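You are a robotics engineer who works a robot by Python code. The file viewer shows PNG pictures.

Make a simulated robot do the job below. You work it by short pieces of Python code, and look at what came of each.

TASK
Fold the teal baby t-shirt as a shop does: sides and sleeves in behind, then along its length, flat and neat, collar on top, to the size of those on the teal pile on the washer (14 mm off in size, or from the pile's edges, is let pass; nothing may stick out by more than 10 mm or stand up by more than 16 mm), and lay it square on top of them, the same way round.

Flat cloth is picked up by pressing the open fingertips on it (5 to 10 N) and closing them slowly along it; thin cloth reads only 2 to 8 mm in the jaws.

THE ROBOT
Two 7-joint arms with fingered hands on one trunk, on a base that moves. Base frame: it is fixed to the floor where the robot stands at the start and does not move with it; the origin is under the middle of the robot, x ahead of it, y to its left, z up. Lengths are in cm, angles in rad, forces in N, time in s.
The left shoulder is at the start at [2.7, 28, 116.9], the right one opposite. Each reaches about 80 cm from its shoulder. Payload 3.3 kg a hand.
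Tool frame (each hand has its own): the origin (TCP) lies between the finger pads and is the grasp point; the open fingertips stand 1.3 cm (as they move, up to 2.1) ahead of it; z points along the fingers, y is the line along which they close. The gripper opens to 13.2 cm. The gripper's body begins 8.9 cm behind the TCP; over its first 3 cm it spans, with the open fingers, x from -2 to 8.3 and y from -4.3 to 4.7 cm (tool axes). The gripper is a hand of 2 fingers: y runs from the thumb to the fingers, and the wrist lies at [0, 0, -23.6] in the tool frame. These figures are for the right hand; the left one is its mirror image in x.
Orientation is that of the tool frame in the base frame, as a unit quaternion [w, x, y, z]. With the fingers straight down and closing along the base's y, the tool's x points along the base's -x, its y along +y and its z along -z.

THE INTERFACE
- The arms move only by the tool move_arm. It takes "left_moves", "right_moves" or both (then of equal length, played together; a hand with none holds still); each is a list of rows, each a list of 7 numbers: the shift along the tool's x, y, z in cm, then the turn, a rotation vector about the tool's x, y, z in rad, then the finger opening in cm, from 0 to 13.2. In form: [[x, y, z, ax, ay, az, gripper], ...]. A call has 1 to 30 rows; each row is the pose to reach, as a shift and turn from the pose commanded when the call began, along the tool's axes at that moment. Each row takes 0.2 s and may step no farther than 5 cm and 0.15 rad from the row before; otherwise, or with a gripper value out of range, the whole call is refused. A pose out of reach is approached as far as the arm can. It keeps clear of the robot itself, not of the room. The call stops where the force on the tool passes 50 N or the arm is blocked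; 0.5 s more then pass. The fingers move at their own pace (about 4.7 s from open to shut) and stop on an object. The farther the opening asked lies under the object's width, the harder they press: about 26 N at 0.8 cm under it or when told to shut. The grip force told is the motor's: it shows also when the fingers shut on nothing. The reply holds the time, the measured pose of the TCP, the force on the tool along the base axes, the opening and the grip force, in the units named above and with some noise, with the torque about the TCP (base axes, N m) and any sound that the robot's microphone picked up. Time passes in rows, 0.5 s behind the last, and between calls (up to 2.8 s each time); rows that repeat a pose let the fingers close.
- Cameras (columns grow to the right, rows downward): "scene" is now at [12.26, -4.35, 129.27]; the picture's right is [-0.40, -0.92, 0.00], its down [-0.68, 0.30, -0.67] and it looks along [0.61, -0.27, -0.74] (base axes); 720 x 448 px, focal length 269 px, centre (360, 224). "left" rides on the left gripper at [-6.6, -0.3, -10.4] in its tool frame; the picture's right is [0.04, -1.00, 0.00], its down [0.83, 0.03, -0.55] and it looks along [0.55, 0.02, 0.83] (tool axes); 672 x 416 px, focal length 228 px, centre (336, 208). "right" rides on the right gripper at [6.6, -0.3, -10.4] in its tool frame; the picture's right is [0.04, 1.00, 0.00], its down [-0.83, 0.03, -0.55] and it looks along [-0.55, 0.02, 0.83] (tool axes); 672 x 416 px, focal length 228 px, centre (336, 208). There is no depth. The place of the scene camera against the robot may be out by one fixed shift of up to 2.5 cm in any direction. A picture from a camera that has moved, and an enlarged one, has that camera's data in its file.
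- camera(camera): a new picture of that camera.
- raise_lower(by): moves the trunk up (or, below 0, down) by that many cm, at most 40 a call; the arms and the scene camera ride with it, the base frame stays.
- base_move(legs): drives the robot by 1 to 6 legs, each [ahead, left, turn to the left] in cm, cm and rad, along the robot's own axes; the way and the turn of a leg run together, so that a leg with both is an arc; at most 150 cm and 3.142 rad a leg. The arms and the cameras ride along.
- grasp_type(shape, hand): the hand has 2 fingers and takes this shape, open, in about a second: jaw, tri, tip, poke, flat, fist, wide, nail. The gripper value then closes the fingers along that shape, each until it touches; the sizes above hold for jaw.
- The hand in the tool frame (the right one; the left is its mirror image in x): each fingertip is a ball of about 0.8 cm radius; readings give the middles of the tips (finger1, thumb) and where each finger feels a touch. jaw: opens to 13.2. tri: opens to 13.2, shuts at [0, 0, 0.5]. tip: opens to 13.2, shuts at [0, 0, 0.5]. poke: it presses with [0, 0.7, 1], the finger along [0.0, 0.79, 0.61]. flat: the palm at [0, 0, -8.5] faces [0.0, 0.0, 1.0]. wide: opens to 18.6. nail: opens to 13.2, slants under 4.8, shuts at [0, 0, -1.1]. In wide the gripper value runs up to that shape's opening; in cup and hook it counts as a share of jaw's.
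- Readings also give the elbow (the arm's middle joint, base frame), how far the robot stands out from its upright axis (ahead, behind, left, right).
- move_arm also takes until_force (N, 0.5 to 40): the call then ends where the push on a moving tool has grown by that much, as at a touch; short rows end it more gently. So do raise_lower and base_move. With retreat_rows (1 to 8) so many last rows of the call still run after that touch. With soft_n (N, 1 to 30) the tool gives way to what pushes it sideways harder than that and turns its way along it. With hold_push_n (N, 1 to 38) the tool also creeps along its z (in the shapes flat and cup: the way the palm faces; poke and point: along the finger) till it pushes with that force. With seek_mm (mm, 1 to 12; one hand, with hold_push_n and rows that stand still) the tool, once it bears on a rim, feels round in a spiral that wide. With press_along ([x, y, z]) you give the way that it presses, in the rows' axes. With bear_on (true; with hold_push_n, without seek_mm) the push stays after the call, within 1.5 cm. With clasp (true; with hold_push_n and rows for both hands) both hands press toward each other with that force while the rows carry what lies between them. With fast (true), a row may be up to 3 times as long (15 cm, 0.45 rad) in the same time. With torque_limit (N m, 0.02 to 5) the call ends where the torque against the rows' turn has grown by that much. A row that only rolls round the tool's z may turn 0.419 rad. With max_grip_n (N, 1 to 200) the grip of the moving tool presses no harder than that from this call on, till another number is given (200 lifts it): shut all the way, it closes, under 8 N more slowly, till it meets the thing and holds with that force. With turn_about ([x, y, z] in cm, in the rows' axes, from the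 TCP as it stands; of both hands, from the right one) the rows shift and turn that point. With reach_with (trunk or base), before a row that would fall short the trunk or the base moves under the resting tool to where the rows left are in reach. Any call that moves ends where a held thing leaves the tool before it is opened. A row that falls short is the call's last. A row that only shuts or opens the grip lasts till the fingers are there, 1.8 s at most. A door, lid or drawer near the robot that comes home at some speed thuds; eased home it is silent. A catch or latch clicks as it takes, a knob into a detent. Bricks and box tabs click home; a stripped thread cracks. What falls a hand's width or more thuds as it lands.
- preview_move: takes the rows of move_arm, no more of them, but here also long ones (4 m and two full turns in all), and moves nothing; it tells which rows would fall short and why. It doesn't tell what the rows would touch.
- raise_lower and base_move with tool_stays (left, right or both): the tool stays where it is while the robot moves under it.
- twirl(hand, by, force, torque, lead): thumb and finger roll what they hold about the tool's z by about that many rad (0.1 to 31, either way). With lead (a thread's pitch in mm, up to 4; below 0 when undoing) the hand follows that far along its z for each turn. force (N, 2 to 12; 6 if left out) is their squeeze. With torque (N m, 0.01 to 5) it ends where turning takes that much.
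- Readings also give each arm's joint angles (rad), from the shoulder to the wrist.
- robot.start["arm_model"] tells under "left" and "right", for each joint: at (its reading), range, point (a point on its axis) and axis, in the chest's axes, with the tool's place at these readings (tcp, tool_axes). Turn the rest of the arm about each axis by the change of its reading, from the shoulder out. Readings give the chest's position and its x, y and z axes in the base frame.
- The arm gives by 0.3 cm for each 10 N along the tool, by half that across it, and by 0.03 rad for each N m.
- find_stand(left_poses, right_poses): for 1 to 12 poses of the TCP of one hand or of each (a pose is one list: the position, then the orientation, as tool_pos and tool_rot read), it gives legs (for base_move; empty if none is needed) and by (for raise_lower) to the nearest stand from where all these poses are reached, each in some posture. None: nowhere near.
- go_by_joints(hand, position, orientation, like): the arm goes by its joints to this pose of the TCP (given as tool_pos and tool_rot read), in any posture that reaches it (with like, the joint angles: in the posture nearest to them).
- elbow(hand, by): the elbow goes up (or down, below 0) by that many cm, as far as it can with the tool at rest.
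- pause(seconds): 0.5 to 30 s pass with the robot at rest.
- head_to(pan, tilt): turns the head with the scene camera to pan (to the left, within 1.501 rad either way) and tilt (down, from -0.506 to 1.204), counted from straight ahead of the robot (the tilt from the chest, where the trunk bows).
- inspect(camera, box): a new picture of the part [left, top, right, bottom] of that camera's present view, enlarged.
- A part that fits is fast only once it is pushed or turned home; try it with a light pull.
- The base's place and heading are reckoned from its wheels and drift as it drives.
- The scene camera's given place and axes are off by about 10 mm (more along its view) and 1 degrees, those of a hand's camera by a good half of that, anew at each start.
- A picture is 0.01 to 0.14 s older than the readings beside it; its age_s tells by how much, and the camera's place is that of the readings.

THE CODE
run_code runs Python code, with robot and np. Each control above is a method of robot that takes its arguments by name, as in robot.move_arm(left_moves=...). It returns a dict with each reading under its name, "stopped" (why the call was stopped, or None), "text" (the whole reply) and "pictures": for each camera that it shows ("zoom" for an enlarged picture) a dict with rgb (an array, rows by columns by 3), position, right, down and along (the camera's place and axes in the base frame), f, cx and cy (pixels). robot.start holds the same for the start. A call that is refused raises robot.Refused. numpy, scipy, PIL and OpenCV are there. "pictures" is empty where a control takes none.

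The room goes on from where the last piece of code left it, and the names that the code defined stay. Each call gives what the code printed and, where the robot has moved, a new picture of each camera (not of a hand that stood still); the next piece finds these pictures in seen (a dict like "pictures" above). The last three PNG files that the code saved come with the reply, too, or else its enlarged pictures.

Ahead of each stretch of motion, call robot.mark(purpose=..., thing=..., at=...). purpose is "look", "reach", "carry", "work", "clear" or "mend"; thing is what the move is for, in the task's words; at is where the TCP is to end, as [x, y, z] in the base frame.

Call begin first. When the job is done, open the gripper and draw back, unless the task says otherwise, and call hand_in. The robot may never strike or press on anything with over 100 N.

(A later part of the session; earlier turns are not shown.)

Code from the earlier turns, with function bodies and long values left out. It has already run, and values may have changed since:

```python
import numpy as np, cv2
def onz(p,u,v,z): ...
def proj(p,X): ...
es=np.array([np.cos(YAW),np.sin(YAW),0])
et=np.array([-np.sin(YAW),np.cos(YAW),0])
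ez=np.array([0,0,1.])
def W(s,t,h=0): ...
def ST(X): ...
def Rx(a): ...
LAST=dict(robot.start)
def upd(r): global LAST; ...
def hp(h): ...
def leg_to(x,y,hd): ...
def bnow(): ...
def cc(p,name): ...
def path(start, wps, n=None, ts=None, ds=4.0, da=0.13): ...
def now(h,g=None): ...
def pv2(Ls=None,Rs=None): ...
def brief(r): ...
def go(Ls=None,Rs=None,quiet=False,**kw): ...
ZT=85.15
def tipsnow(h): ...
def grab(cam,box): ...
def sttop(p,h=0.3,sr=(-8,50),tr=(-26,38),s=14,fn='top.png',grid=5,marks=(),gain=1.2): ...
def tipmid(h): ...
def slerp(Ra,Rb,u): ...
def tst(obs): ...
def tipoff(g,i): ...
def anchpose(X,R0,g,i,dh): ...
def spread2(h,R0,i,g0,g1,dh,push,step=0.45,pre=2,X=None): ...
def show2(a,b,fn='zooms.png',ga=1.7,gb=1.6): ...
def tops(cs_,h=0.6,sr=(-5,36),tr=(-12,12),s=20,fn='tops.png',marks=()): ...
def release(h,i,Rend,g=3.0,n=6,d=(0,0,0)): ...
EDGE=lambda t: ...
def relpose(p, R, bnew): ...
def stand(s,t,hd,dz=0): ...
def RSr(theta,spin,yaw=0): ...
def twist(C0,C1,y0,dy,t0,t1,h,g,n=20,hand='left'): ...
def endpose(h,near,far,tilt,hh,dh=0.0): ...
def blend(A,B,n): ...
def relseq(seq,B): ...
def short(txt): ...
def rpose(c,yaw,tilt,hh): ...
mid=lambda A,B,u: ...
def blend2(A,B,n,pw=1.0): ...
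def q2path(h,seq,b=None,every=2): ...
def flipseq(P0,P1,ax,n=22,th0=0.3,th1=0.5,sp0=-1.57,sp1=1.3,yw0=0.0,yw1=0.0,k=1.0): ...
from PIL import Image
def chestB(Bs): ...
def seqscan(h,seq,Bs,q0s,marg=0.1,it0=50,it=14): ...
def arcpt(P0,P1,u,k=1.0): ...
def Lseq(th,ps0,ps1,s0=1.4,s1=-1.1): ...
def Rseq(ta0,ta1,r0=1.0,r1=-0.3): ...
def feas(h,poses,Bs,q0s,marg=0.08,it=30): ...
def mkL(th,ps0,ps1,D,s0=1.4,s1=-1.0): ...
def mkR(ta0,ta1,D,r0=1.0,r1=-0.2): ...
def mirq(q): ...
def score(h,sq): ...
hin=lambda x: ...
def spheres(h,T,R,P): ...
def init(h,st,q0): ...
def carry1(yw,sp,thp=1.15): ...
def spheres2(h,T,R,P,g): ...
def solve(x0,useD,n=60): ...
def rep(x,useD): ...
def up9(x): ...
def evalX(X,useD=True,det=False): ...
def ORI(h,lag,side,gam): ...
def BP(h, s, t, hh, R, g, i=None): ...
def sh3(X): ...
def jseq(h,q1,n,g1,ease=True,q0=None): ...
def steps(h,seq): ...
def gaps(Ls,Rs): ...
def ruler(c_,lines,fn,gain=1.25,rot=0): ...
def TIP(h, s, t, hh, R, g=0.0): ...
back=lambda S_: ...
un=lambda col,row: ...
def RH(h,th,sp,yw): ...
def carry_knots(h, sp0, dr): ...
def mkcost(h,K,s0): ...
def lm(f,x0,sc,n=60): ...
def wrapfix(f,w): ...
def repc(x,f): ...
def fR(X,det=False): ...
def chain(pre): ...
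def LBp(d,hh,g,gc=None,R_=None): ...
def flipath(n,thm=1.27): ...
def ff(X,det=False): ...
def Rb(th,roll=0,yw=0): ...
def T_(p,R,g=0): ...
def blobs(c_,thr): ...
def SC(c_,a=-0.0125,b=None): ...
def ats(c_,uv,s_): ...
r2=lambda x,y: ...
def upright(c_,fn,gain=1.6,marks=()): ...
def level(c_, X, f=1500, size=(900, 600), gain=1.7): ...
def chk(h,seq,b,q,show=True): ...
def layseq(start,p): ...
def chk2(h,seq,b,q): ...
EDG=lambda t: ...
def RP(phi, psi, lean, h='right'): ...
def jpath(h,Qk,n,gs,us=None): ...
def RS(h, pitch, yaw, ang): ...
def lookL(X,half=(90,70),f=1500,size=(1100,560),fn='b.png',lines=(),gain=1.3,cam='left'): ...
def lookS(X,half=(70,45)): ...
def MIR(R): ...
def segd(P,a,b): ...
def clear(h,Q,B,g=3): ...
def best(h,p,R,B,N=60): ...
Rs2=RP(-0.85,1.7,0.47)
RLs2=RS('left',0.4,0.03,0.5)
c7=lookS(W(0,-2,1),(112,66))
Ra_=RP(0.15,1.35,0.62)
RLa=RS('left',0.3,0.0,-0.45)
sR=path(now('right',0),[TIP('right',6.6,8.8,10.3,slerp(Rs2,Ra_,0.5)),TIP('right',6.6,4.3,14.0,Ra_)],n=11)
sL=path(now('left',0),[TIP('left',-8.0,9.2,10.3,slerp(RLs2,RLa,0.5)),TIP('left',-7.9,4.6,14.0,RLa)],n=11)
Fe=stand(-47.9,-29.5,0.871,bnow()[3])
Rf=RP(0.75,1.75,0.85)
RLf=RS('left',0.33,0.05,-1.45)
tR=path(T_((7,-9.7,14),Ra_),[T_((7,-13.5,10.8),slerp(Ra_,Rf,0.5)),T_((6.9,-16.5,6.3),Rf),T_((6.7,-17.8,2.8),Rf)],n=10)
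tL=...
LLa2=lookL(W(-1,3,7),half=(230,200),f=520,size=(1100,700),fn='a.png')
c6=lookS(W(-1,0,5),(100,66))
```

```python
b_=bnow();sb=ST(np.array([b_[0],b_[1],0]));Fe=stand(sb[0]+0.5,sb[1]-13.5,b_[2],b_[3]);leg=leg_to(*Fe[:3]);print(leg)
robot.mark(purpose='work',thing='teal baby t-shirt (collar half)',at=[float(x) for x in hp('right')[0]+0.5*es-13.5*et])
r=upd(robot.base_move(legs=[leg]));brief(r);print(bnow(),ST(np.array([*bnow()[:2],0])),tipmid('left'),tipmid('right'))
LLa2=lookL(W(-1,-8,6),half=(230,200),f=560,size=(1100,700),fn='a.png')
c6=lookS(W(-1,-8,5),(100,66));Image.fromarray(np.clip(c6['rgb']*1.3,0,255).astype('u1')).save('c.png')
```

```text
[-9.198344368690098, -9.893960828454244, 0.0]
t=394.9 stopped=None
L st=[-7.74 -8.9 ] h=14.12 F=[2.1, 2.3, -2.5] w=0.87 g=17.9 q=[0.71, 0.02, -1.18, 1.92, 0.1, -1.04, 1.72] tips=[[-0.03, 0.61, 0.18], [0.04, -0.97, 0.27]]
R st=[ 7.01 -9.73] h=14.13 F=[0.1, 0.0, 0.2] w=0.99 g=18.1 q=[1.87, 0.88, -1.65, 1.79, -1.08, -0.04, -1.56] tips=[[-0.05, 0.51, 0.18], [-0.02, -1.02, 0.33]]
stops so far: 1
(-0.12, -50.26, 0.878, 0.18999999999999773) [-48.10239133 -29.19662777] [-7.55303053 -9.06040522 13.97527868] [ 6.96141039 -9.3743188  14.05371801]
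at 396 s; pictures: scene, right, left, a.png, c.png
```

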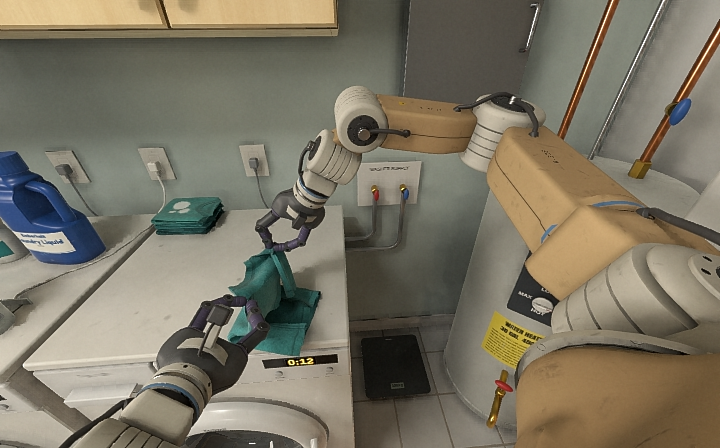

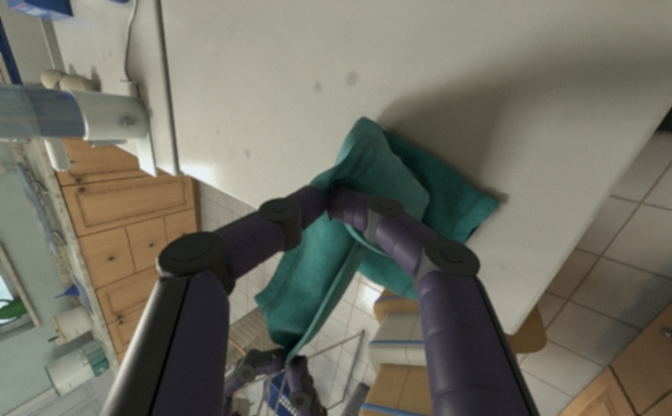

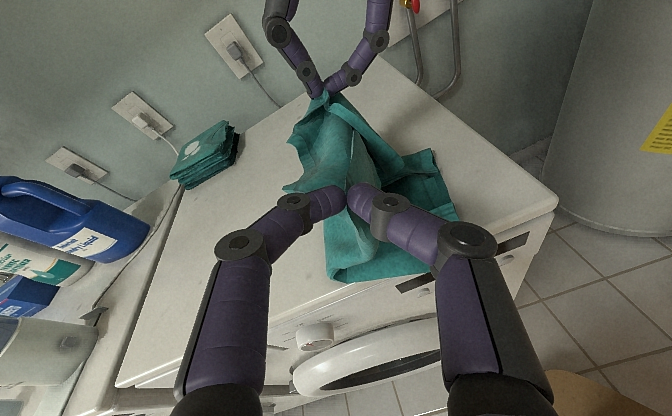

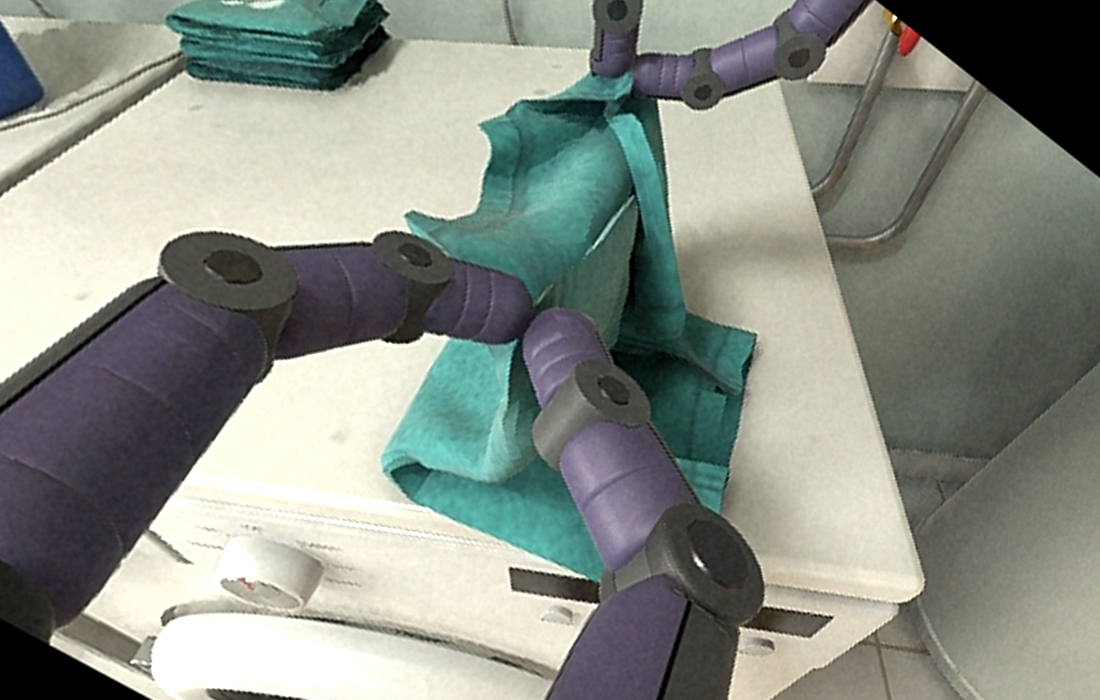

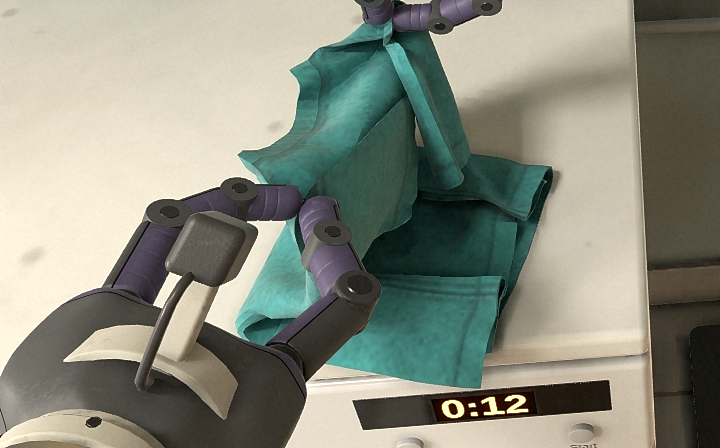

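```python
zR=grab('right',[300,90,540,330]);Image.fromarray(np.clip(zR['rgb']*1.5,0,255).astype('u1')).save('b.png')
print('far hem corner',tst([(LLa2,754,335),(c6,552,167)]),'far flap',tst([(LLa2,740,392),(c6,528,220)]),'near flap corner',tst([(LLa2,727,466),(c6,503,277)]))
print('near hem corner',sh3(onz(c6,481,388,ZT-0.5)),'near fold',tst([(LLa2,384,465),(c6,237,325)]))
print('neck',tst([(LLa2,479,125),(c6,290,70)]),tst([(LLa2,406,214),(c6,239,154)]))
sttop(c6,h=0.8,sr=(-13,11),tr=(-24,6),s=30,fn='c.png',grid=2)
fr=cc(robot.camera(camera='right')['pictures']['right'],'right');sttop(fr,h=0.8,sr=(-13,11),tr=(-24,6),s=30,fn='a.png',grid=2,gain=1.5)
```

```text
far hem corner (array([  7.3 , -17.62,   0.7 ]), array([0.01, 0.01])) far flap (array([  2.56, -16.75,   1.15]), array([0.08, 0.08])) near flap corner (array([ -2.15, -16.07,   1.74]), array([0.03, 0.03]))
near hem corner [ -7.65 -15.54  -0.5 ] near fold (array([-5.52, -1.83,  2.07]), array([0.03, 0.03]))
neck (array([ 3.2 , -4.33, 13.1 ]), array([0.03, 0.03])) (array([-4.32, -4.84, 14.22]), array([0.07, 0.07]))
at 396 s; pictures: b.png, c.png, a.png
```

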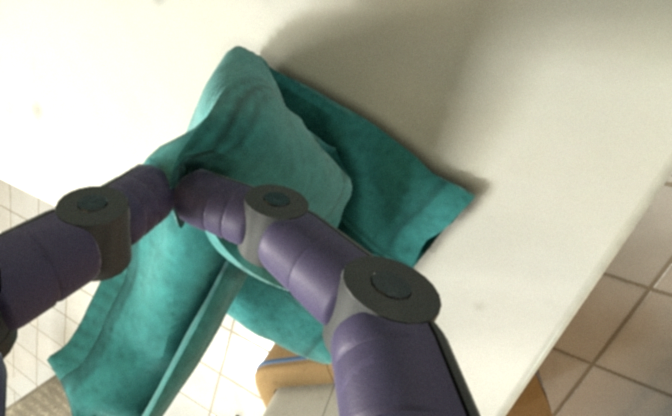

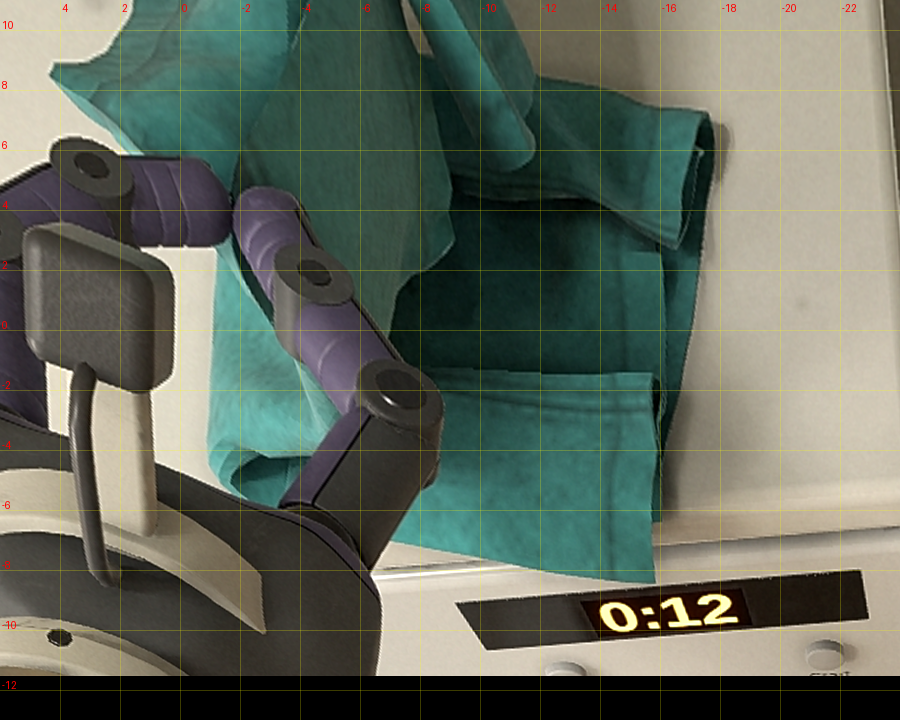

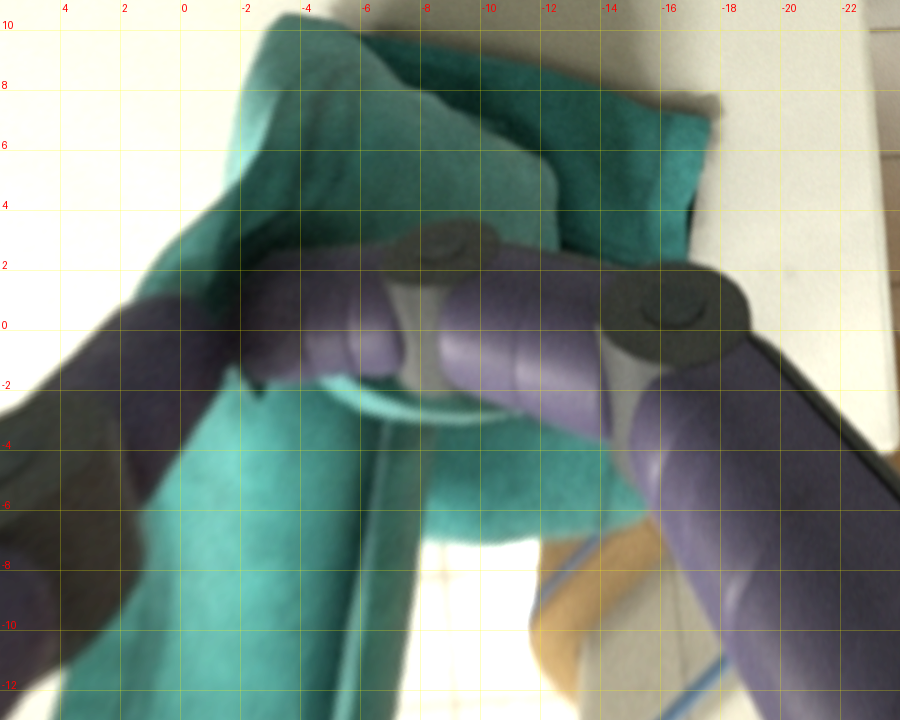

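```python
Rb1=RP(-0.45,1.35,0.8);RLb=RS('left',0.42,0.0,0.65);Rn=hp('right')[1];Rl=hp('left')[1]
sR=path(now('right',0),[TIP('right',7.6,-2,14.6,slerp(Rn,Rb1,0.15)),TIP('right',8.1,5,12.6,slerp(Rn,Rb1,0.45)),TIP('right',8.4,10.3,7.8,slerp(Rn,Rb1,0.8)),TIP('right',8.5,13.0,3.4,Rb1)],n=18)
sL=path(now('left',0),[TIP('left',-6.9,-1.3,14.6,slerp(Rl,RLb,0.15)),TIP('left',-6.4,6,12.6,slerp(Rl,RLb,0.45)),TIP('left',-6.0,11.3,7.6,slerp(Rl,RLb,0.8)),TIP('left',-5.8,14.2,2.6,RLb)],n=18)
ok=short(pv2(sL,sR));print(ok,steps('right',sR),steps('left',sL),gaps(sL,sR)[0].min(),q2path('right',sR)[-1].round(2),q2path('left',sL)[-1].round(2))
if ok=='every row is in reach':
    robot.mark(purpose='mend',thing='teal baby t-shirt (collar half)',at=[float(x) for x in sR[-1][0]])
    r=go(sL,sR);print(tipmid('left'),tipmid('right'))
    LLa2=lookL(W(-1,5,2),half=(230,200),f=650,size=(1100,700),fn='a.png')
    c6=lookS(W(0,0,1),(112,66));sttop(c6,h=1.0,sr=(-12,13),tr=(-20,22),s=26,fn='c.png',grid=2)
```

```text
every row is in reach (np.float64(1.57), np.float64(0.046)) (np.float64(2.25), np.float64(0.066)) 11.1 [ 1.47  0.12 -1.64  0.6  -0.61  0.05 -1.4 ] [ 0.64 -0.02 -0.27  1.2  -0.66 -0.53  2.49]
t=400.4 stopped=None
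L st=[-6.09 14.32] h=2.61 F=[1.7, 2.1, -1.8] w=0.86 g=17.3 q=[0.62, -0.03, -0.25, 1.26, -0.68, -0.57, 2.5] tips=[[-0.03, 0.61, 0.18], [0.04, -0.97, 0.27]]
R st=[ 8.45 12.64] h=3.39 F=[0.0, 0.1, 0.3] w=0.99 g=18.0 q=[1.48, 0.16, -1.62, 0.69, -0.63, -0.0, -1.39] tips=[[-0.05, 0.51, 0.18], [-0.02, -1.02, 0.33]]
left joints allow a turn about the tool's z of: [6.283, -0.698]
right joints allow a turn about the tool's z of: [5.585, -2.443]
stops so far: 1
[-5.83784423 14.17684987  2.61429126] [ 8.55662886 12.99032904  3.39559408]
at 400 s; pictures: scene, right, left, a.png, c.png
```

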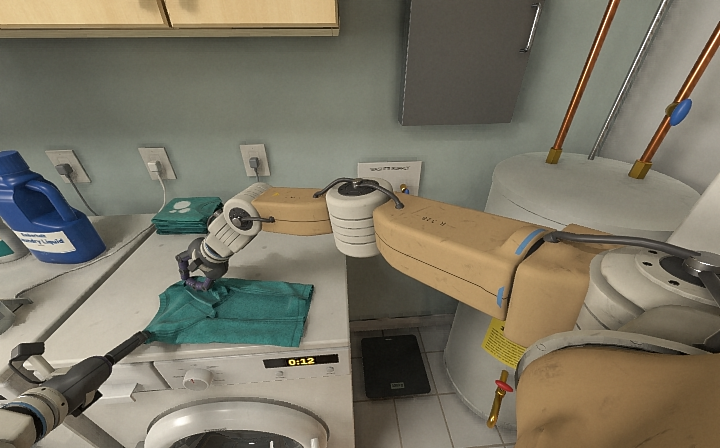

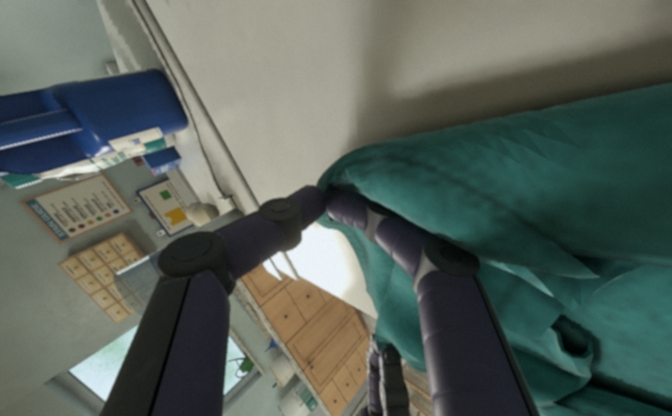

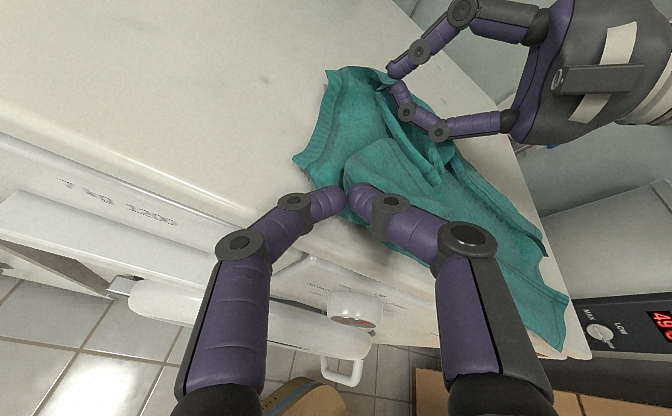

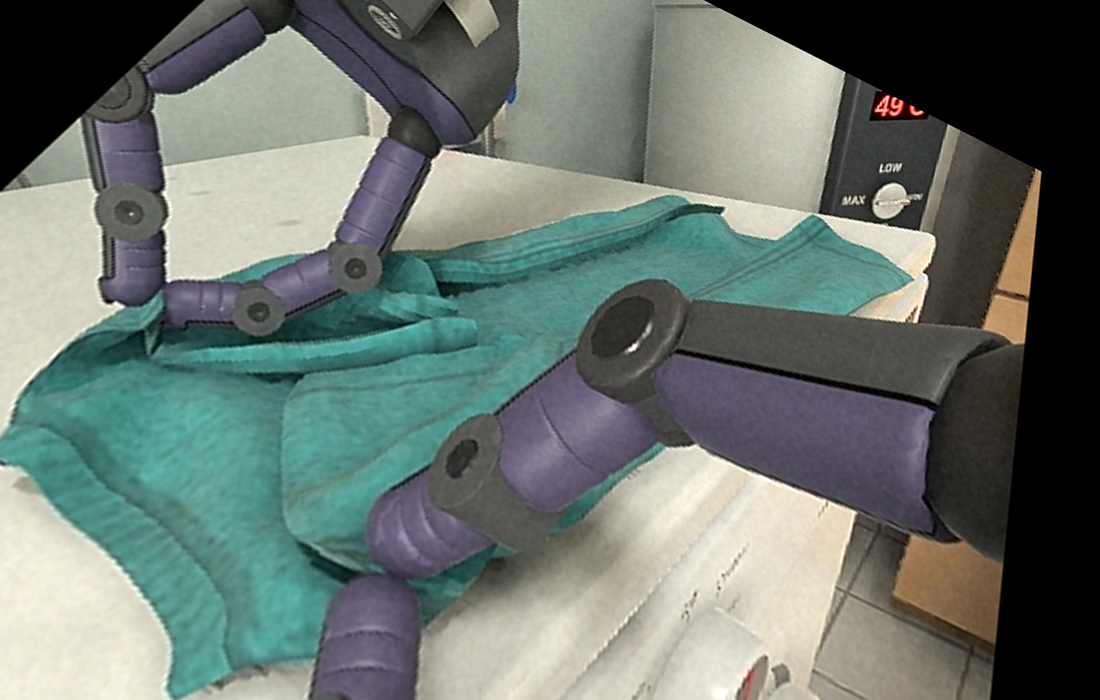

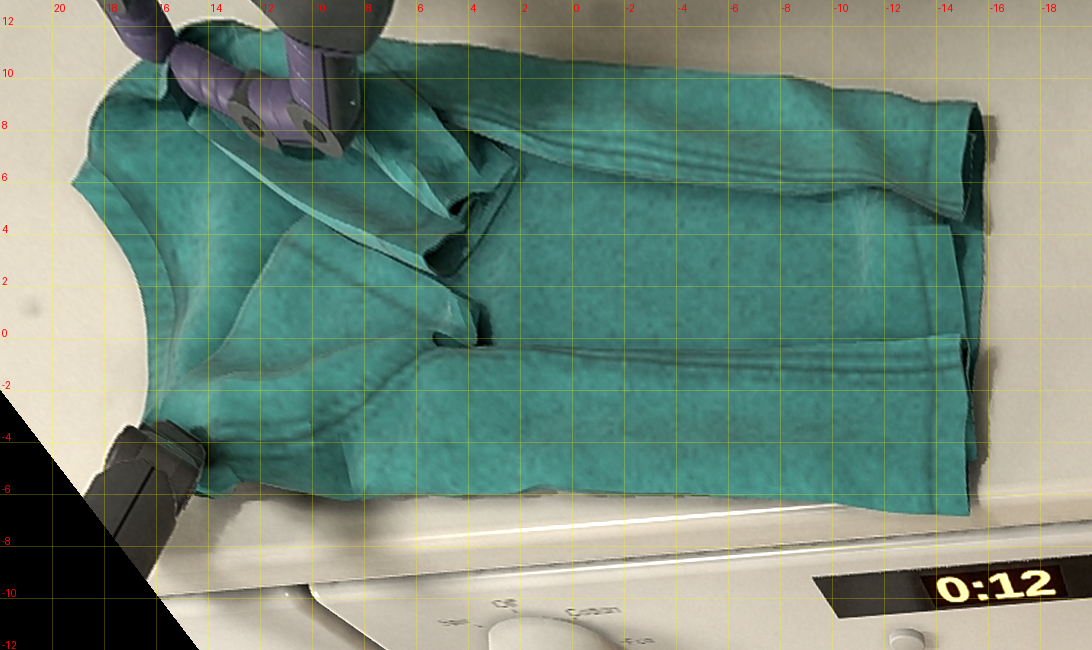

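```python
sR=path(now('right',0),[TIP('right',8.5,13.6,2.5,Rb1)],n=3)
sL=path(now('left',0),[TIP('left',-5.9,14.6,1.65,RLb)],n=3)
lb=sh3(sL[-1][0]+RLb@np.array(LAST['left_fingertips'][0]));print(lb)
sL+=[BP('left',lb[0]-ds,lb[1]+dt,max(lb[2],1.0)+dh,RLb,g_,0) for g_,ds,dt,dh in ((1.4,0.1,0.1,0),(1.9,0.3,0.3,0),(2.3,0.8,0.7,0.1),(2.5,1.6,1.2,0.9))]
RLc=RS('left',0.55,-0.05,0.3)
sL+=path(sL[-1],[T_((-7.5,13,6.5),slerp(RLb,RLc,0.4),2.6),T_((-3.5,5.5,7.5),RLc,2.6)],n=7)
sR+=[sR[-1]]*(len(sL)-len(sR))
ok=short(pv2(sL,sR));print(ok,steps('left',sL),gaps(sL,sR)[0].min())
if ok=='every row is in reach':
    robot.mark(purpose='mend',thing='teal baby t-shirt (far sleeve)',at=[float(x) for x in sL[-1][0]])
    r=go(sL,sR);print(tipmid('left'),tipmid('right'))
    LLa2=lookL(W(4,6,1.5),half=(110,100),f=1500,size=(1100,700),fn='a.png')
    c6=lookS(W(3,7,1),(62,44));Image.fromarray(np.clip(c6['rgb']*1.3,0,255).astype('u1')).save('c.png')
    zR=grab('right',[330,150,672,416]);Image.fromarray(np.clip(zR['rgb']*1.7,0,255).astype('u1')).save('b.png')
```

```text
[-6.12 15.25  1.26]
every row is in reach (np.float64(2.61), np.float64(0.062)) 4.9
t=403.7 stopped=None
L st=[-3.83  5.5 ] h=7.69 F=[2.1, 1.5, -1.8] w=2.45 g=0.0 q=[0.74, -0.1, -0.46, 1.41, -0.77, -0.87, 2.5] tips=[[-0.02, 2.03, 0.5], [0.08, -2.14, 0.53]]
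R st=[ 8.33 13.33] h=2.58 F=[0.0, -0.3, 0.5] w=0.99 g=18.4 q=[1.46, 0.11, -1.63, 0.58, -0.61, 0.05, -1.41] tips=[[-0.05, 0.51, 0.18], [-0.02, -1.02, 0.33]]
left joints allow a turn about the tool's z of: [6.283, -0.349]
right joints allow a turn about the tool's z of: [5.76, -2.443]
stops so far: 1
[-3.39781317  5.41667474  7.41047784] [ 8.4331133  13.67347327  2.5870441 ]
at 404 s; pictures: scene, right, left, a.png, c.png, b.png
```

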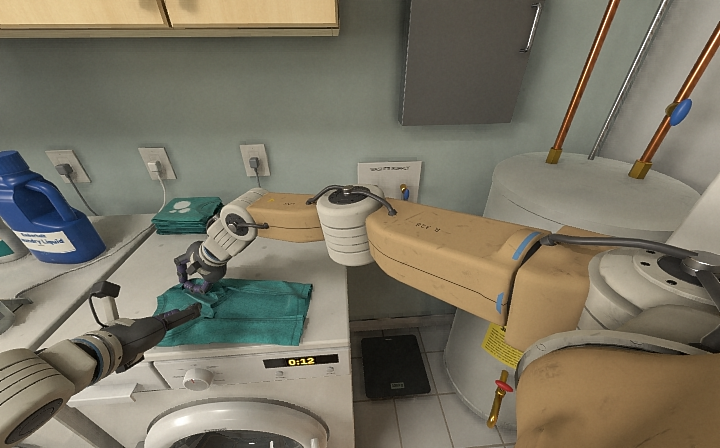

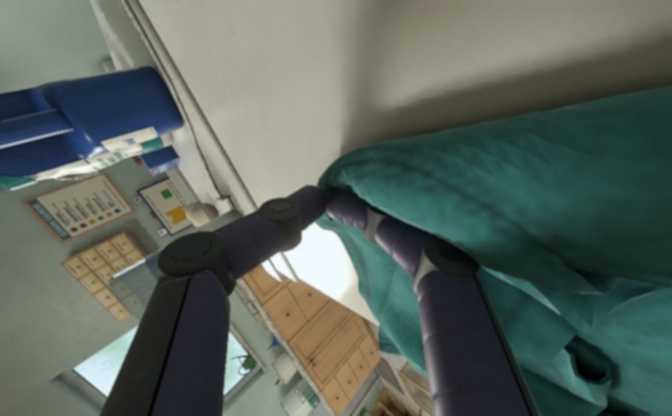

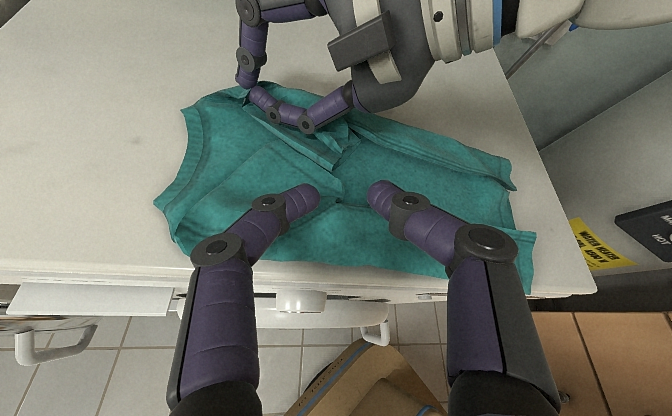

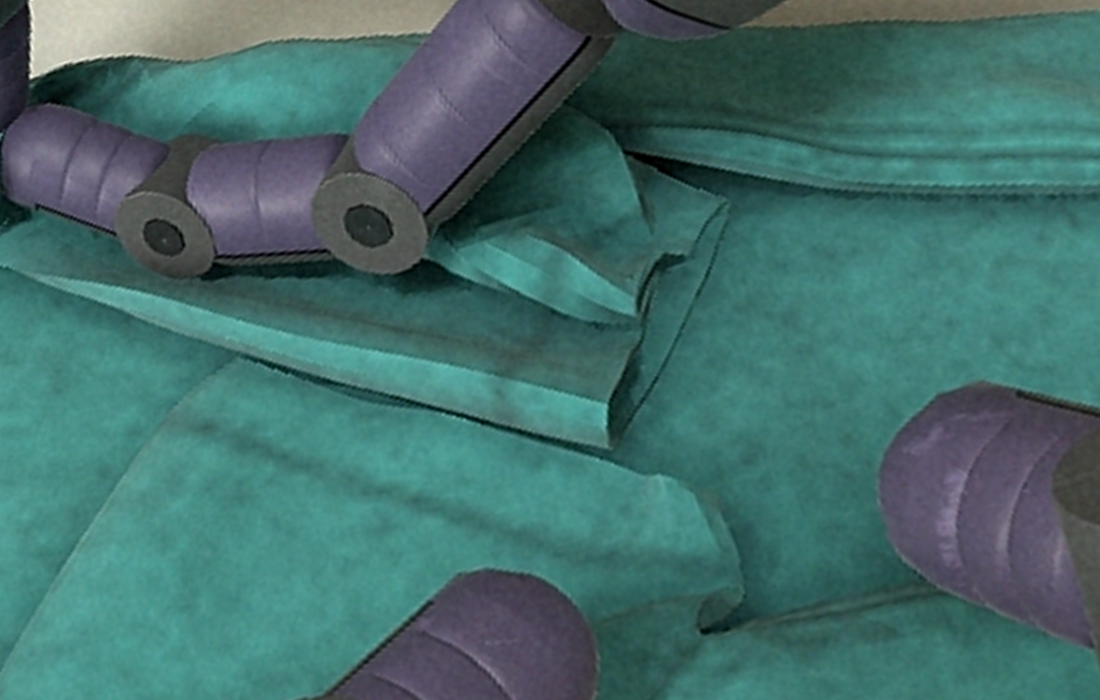

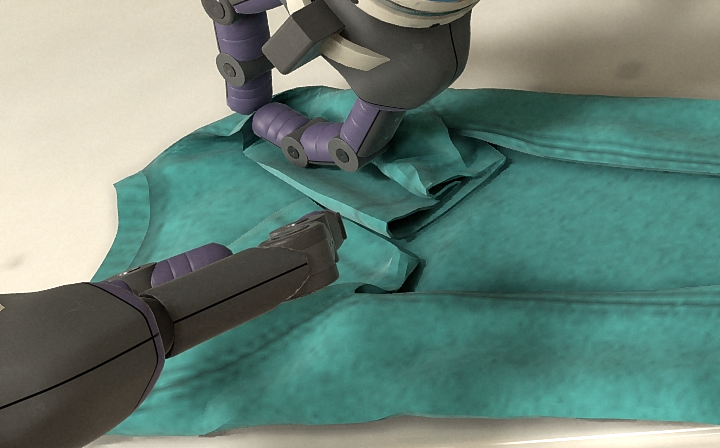

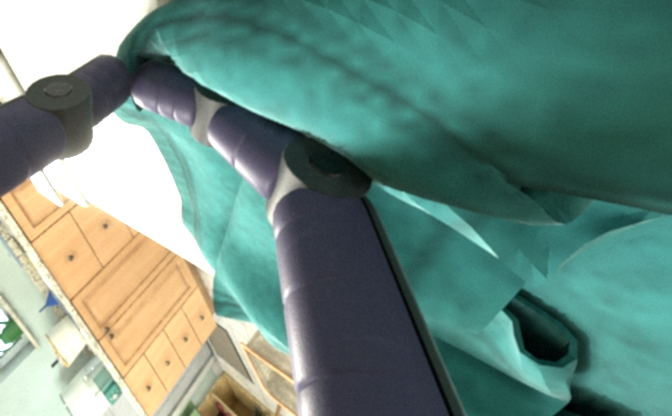

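```python
print('cuff corner',tst([(LLa2,612,420),(c6,389,226)]),'cuff under',tst([(LLa2,727,203),(c6,507,158)]),'pleat',tst([(LLa2,636,300),(c6,427,187)]))
p0,Rn=hp('right');ib=sh3(tipsnow('right')[0])
sR=[BP('right',ib[0],ib[1],ib[2]+dh,Rn,g_,0) for g_,dh in ((1.4,0.1),(1.9,0.4),(2.2,1.2),(2.3,2.8))]
Rc1=RP(1.0,0.75,0.55)
sR+=path(sR[-1],[T_((7,11,9),slerp(Rn,Rc1,0.4),2.3),T_((3.2,6.0,6.5),Rc1,2.3)],n=12)
RLd=RS('left',0.6,-0.05,-0.5)
sL=path(now('left'),[T_((-5,-4,5.5),RLd,1.3)],n=9);sL+=[sL[-1]]*(len(sR)-len(sL))
ok=short(pv2(sL,sR));print(ok,steps('right',sR),gaps(sL,sR)[0].min(),q2path('right',sR)[-1].round(2),q2path('left',sL)[-1].round(2))
if ok=='every row is in reach':
    robot.mark(purpose='mend',thing='teal baby t-shirt (far sleeve)',at=[float(x) for x in sR[-1][0]])
    r=go(sL,sR);print(tipmid('left'),tipmid('right'))
    LLa2=lookL(W(4,6,1.5),half=(110,100),f=1700,size=(1100,700),fn='a.png')
    c6=lookS(W(2,7,1),(66,48));Image.fromarray(np.clip(c6['rgb']*1.3,0,255).astype('u1')).save('c.png')
    zR=grab('right',[150,20,520,260]);Image.fromarray(np.clip(zR['rgb']*1.5,0,255).astype('u1')).save('b.png')
```

```text
cuff corner (array([2.4 , 5.37, 1.76]), array([0.04, 0.04])) cuff under (array([7.19, 2.6 , 0.7 ]), array([0.07, 0.07])) pleat (array([4.44, 4.67, 1.83]), array([0.03, 0.03]))
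every row is in reach (np.float64(1.64), np.float64(0.135)) 3.9 [ 1.88 -0.02 -2.16  1.09 -0.95  0.   -2.16] [ 0.82 -0.03 -0.93  1.54 -0.63 -0.92  2.07]
t=407.4 stopped=None
L st=[-5.4  -3.95] h=5.73 F=[2.0, 1.5, -1.4] w=1.12 g=0.0 q=[0.81, -0.03, -0.93, 1.58, -0.65, -0.94, 2.08] tips=[[-0.04, 1.48, 0.59], [0.01, -1.48, 0.5]]
R st=[2.95 5.7 ] h=6.89 F=[0.9, 0.4, 1.3] w=2.34 g=0.0 q=[1.91, -0.02, -2.16, 1.13, -0.96, -0.0, -2.13] tips=[[-0.05, 1.97, 0.52], [-0.07, -2.01, 0.53]]
left joints allow a turn about the tool's z of: [4.538, -0.698]
right joints allow a turn about the tool's z of: [6.283, -1.047]
stops so far: 1
[-4.94858768 -3.98156411  5.43324412] [3.11404845 5.8570756  6.40925749]
at 407 s; pictures: scene, right, left, a.png, c.png, b.png
```

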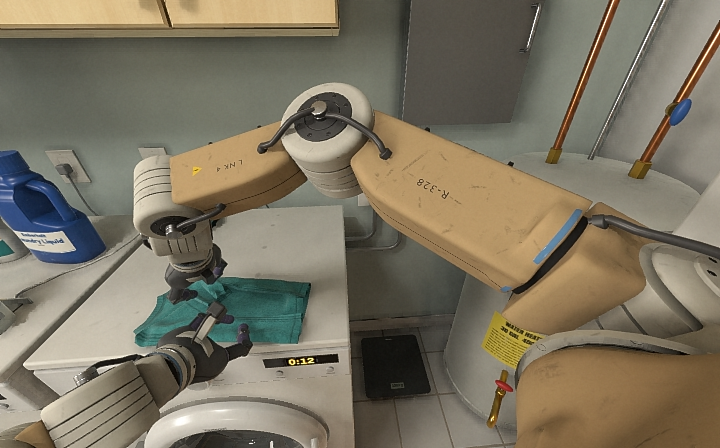

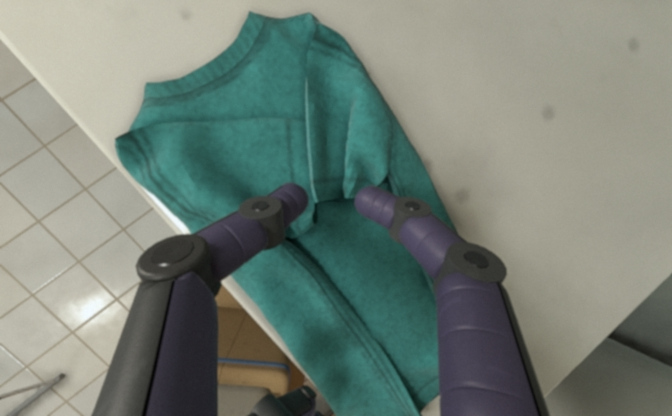

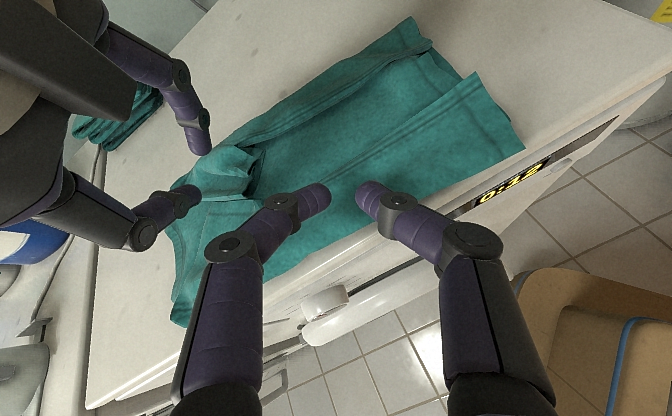

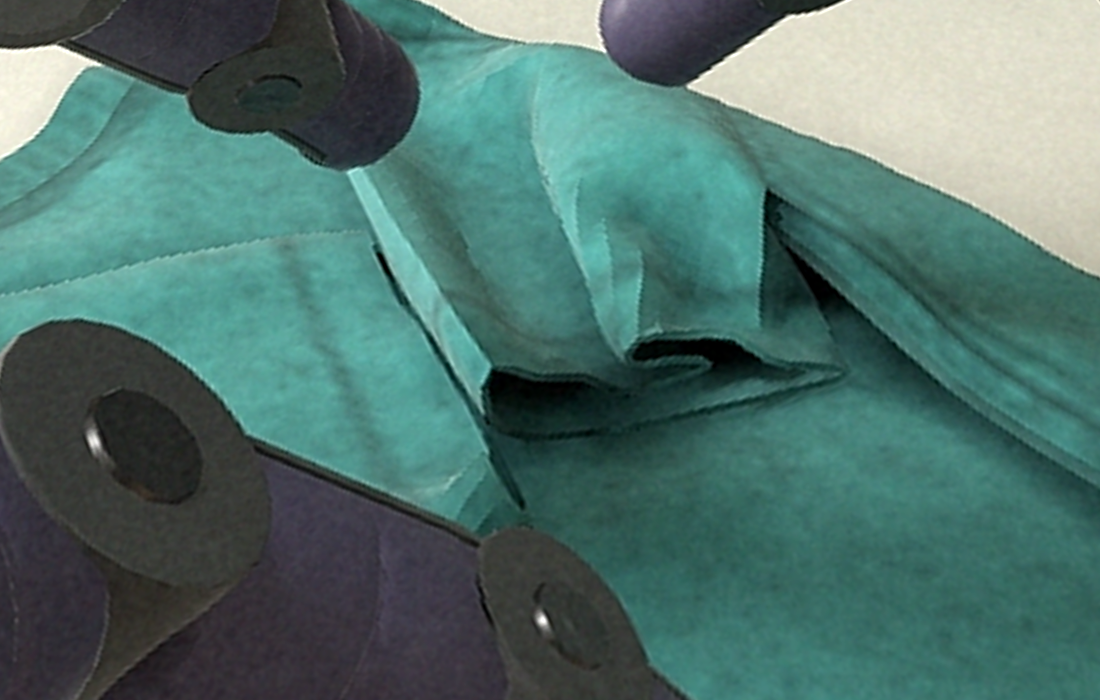

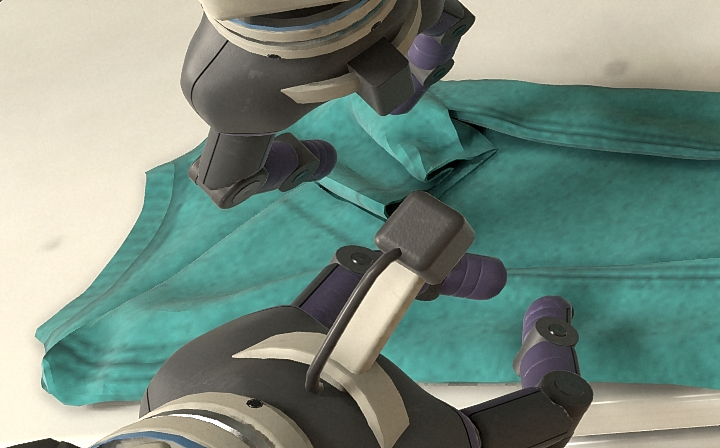

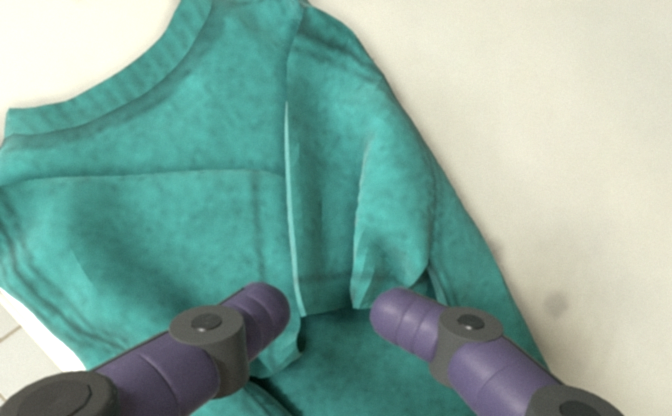

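```python
zR=grab('right',[260,130,400,230]);sttop(zR,h=1.7,sr=(-1,10),tr=(0,12),s=50,fn='b.png',grid=1,gain=1.5)
print(tst([(LLa2,486,385),(zR,*proj(zR,W(2.4,5.4,1.76)))]))
Rc1=RP(1.0,0.95,0.5)
print([(Rc1@tipoff(1.9,i)@np.c_[es,et,ez]).round(2) for i in (0,1)])
sR=path(now('right'),[T_((3.15,6.35,3.5),Rc1,1.9),T_((3.15,6.35,1.8),Rc1,1.9)],n=6)
sR+=[T_((3.15,6.35,1.75),Rc1,g_) for g_ in (1.55,1.25,0,0,0,0,0,0)]
ok=short(pv2(None,sR));print(ok,gaps([now('left')]*len(sR),sR)[0].min())
```

```text
(array([2.3 , 5.53, 2.16]), array([0.13, 0.13]))
[array([ 1.56, -0.74, -0.38]), array([-1.37,  1.17, -0.46])]
every row is in reach 2.4
at 407 s; pictures: scene, b.png
```

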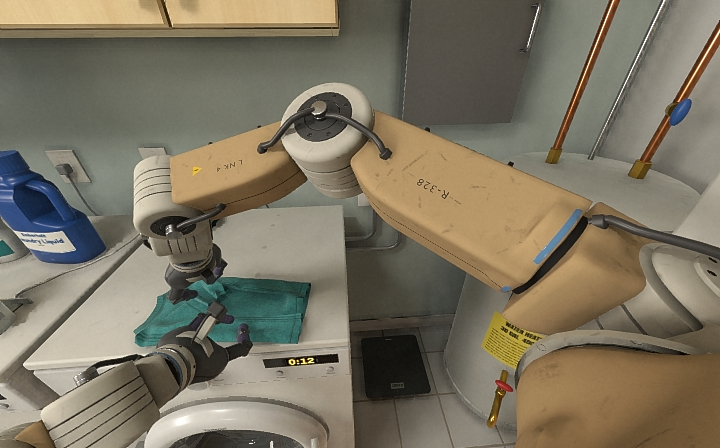

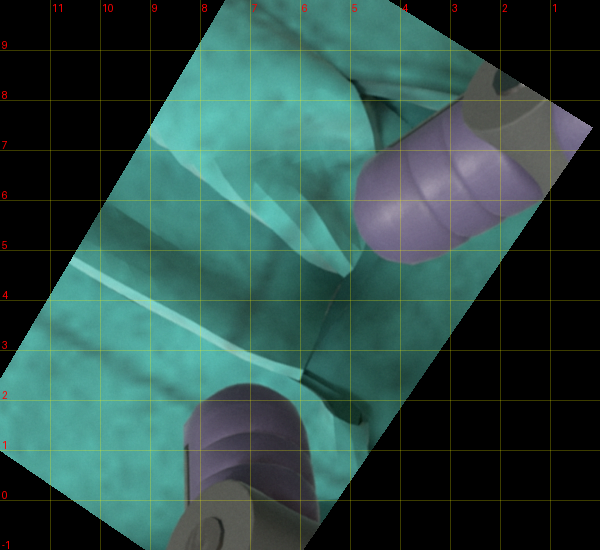

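```python
sR=path(now('right'),[T_((2.9,6.95,3.5),Rc1,1.9),T_((2.9,6.95,1.8),Rc1,1.9)],n=6)
sR+=[T_((2.95,6.95,1.75),Rc1,g_) for g_ in (1.55,1.25,0,0,0,0,0,0)]
RLd=RS('left',0.5,0.0,-0.85)
sL=path(now('left'),[T_((-5.5,-6.5,4.2),RLd,1.3)],n=5);sL+=[sL[-1]]*(len(sR)-len(sL))
ok=short(pv2(sL,sR));print(ok,gaps(sL,sR)[0].min())
robot.mark(purpose='mend',thing='teal baby t-shirt (far sleeve)',at=[float(x) for x in sR[-1][0]])
r=go(sL,sR,max_grip_n=18);print([sh3(x) for x in tipsnow('right')])
LLa2=lookL(W(3.5,6,1.5),half=(90,90),f=2000,size=(1000,600),fn='a.png')
zR=grab('right',[200,60,480,260]);Image.fromarray(np.clip(zR['rgb']*1.5,0,255).astype('u1')).save('b.png')
```

```text
every row is in reach 5.0
t=412.5 stopped=None
L st=[-5.85 -6.48] h=4.42 F=[2.0, 1.6, -1.6] w=1.12 g=0.0 q=[0.9, 0.05, -1.31, 1.65, -0.22, -0.93, 1.79] tips=[[-0.04, 1.48, 0.59], [0.01, -1.48, 0.5]]
R st=[2.88 6.86] h=2.07 F=[0.0, -0.1, 0.5] w=0.00 g=17.8 q=[1.78, 0.0, -2.18, 1.02, -0.83, 0.05, -2.21] tips=[[-0.03, 0.85, 0.55], [0.0, -0.7, 0.56]]
left_mean force: [2.0, 1.66, -1.53]
right_mean force: [0.16, -0.03, 0.52]
left joints allow a turn about the tool's z of: [2.967, -1.222]
right joints allow a turn about the tool's z of: [6.283, -1.047]
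stops so far: 1
[array([3.73, 6.59, 1.59]), array([2.45, 7.45, 1.56])]
at 413 s; pictures: scene, right, left, a.png, b.png
```

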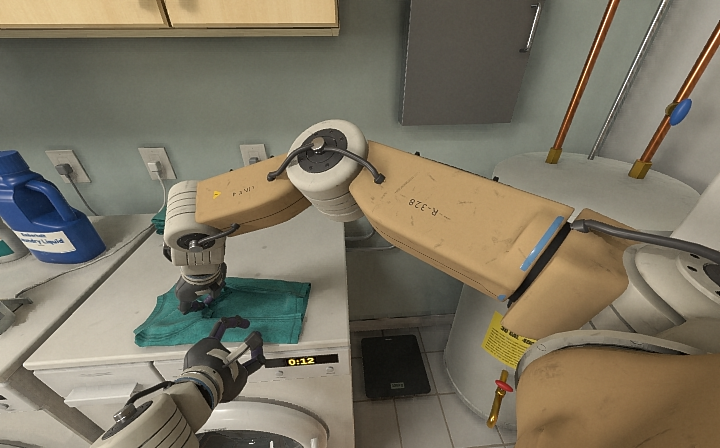

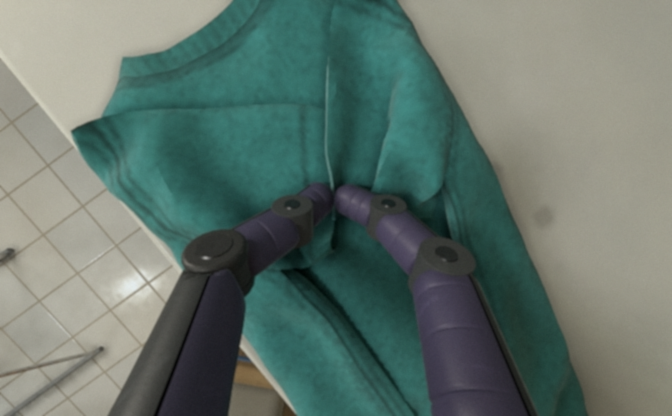

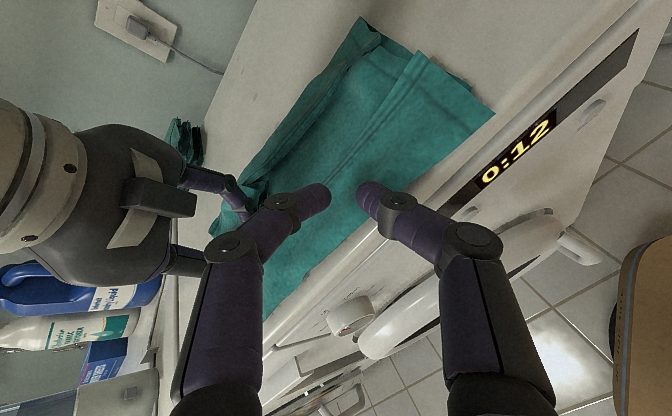

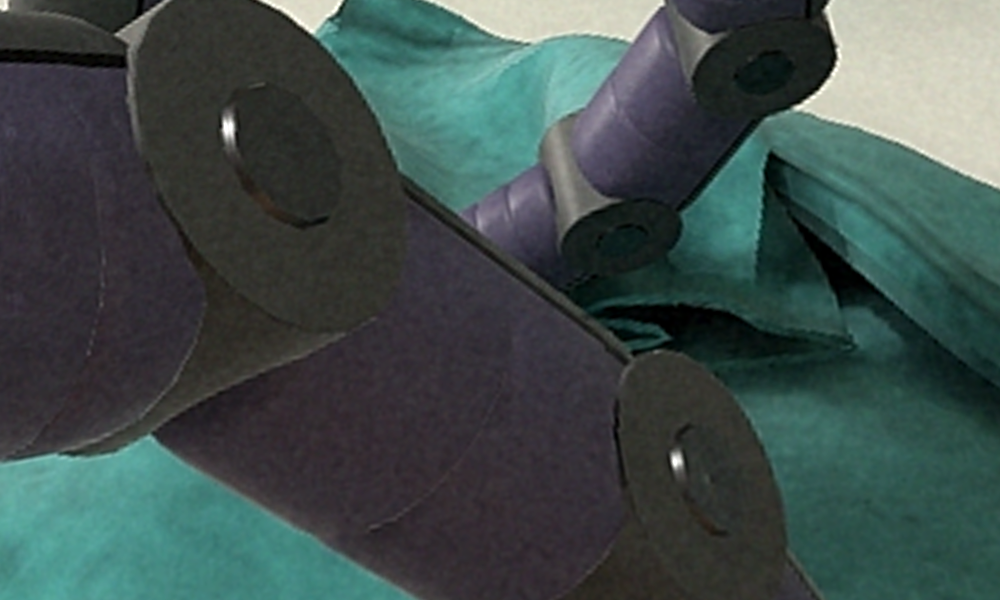

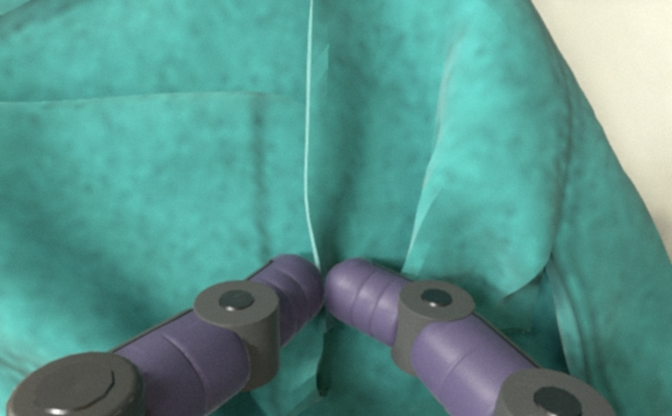

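```python
Rc2=RP(0.7,0.85,0.5)
sR=path(now('right',0),[TIP('right',2.4,7.4,2.8,slerp(Rc1,Rc2,0.25)),TIP('right',1.0,8.3,3.0,slerp(Rc1,Rc2,0.7)),TIP('right',-0.1,9.0,2.4,Rc2)],n=8)
print(short(pv2(None,sR)),gaps([now('left')]*len(sR),sR)[0].min())
robot.mark(purpose='mend',thing='teal baby t-shirt (far sleeve)',at=[float(x) for x in sR[-1][0]])
r=go(None,sR);print([sh3(x) for x in tipsnow('right')])
fr=cc(robot.camera(camera='right')['pictures']['right'],'right');sttop(fr,h=1.2,sr=(-9,13),tr=(-6,22),s=32,fn='b.png',grid=2,gain=1.5)
c6=lookS(W(2,2,1),(105,60));sttop(c6,h=1.2,sr=(-9,13),tr=(-18,22),s=26,fn='c.png',grid=2)
```

```text
every row is in reach 5.5
t=416.0 stopped=None
L st=[-5.87 -6.47] h=4.42 F=[2.0, 1.7, -1.5] w=1.12 g=0.0 q=[0.9, 0.05, -1.31, 1.65, -0.22, -0.93, 1.79] tips=[[-0.04, 1.48, 0.59], [0.01, -1.48, 0.5]]
R st=[-0.3   8.93] h=2.91 F=[0.1, -0.1, 0.6] w=0.00 g=18.2 q=[1.76, -0.14, -2.09, 0.88, -0.97, 0.02, -1.93] tips=[[-0.03, 0.85, 0.55], [0.0, -0.7, 0.56]]
right joints allow a turn about the tool's z of: [6.283, -1.396]
stops so far: 1
[array([0.41, 8.47, 2.35]), array([-0.58,  9.66,  2.47])]
at 416 s; pictures: scene, right, b.png, c.png
```

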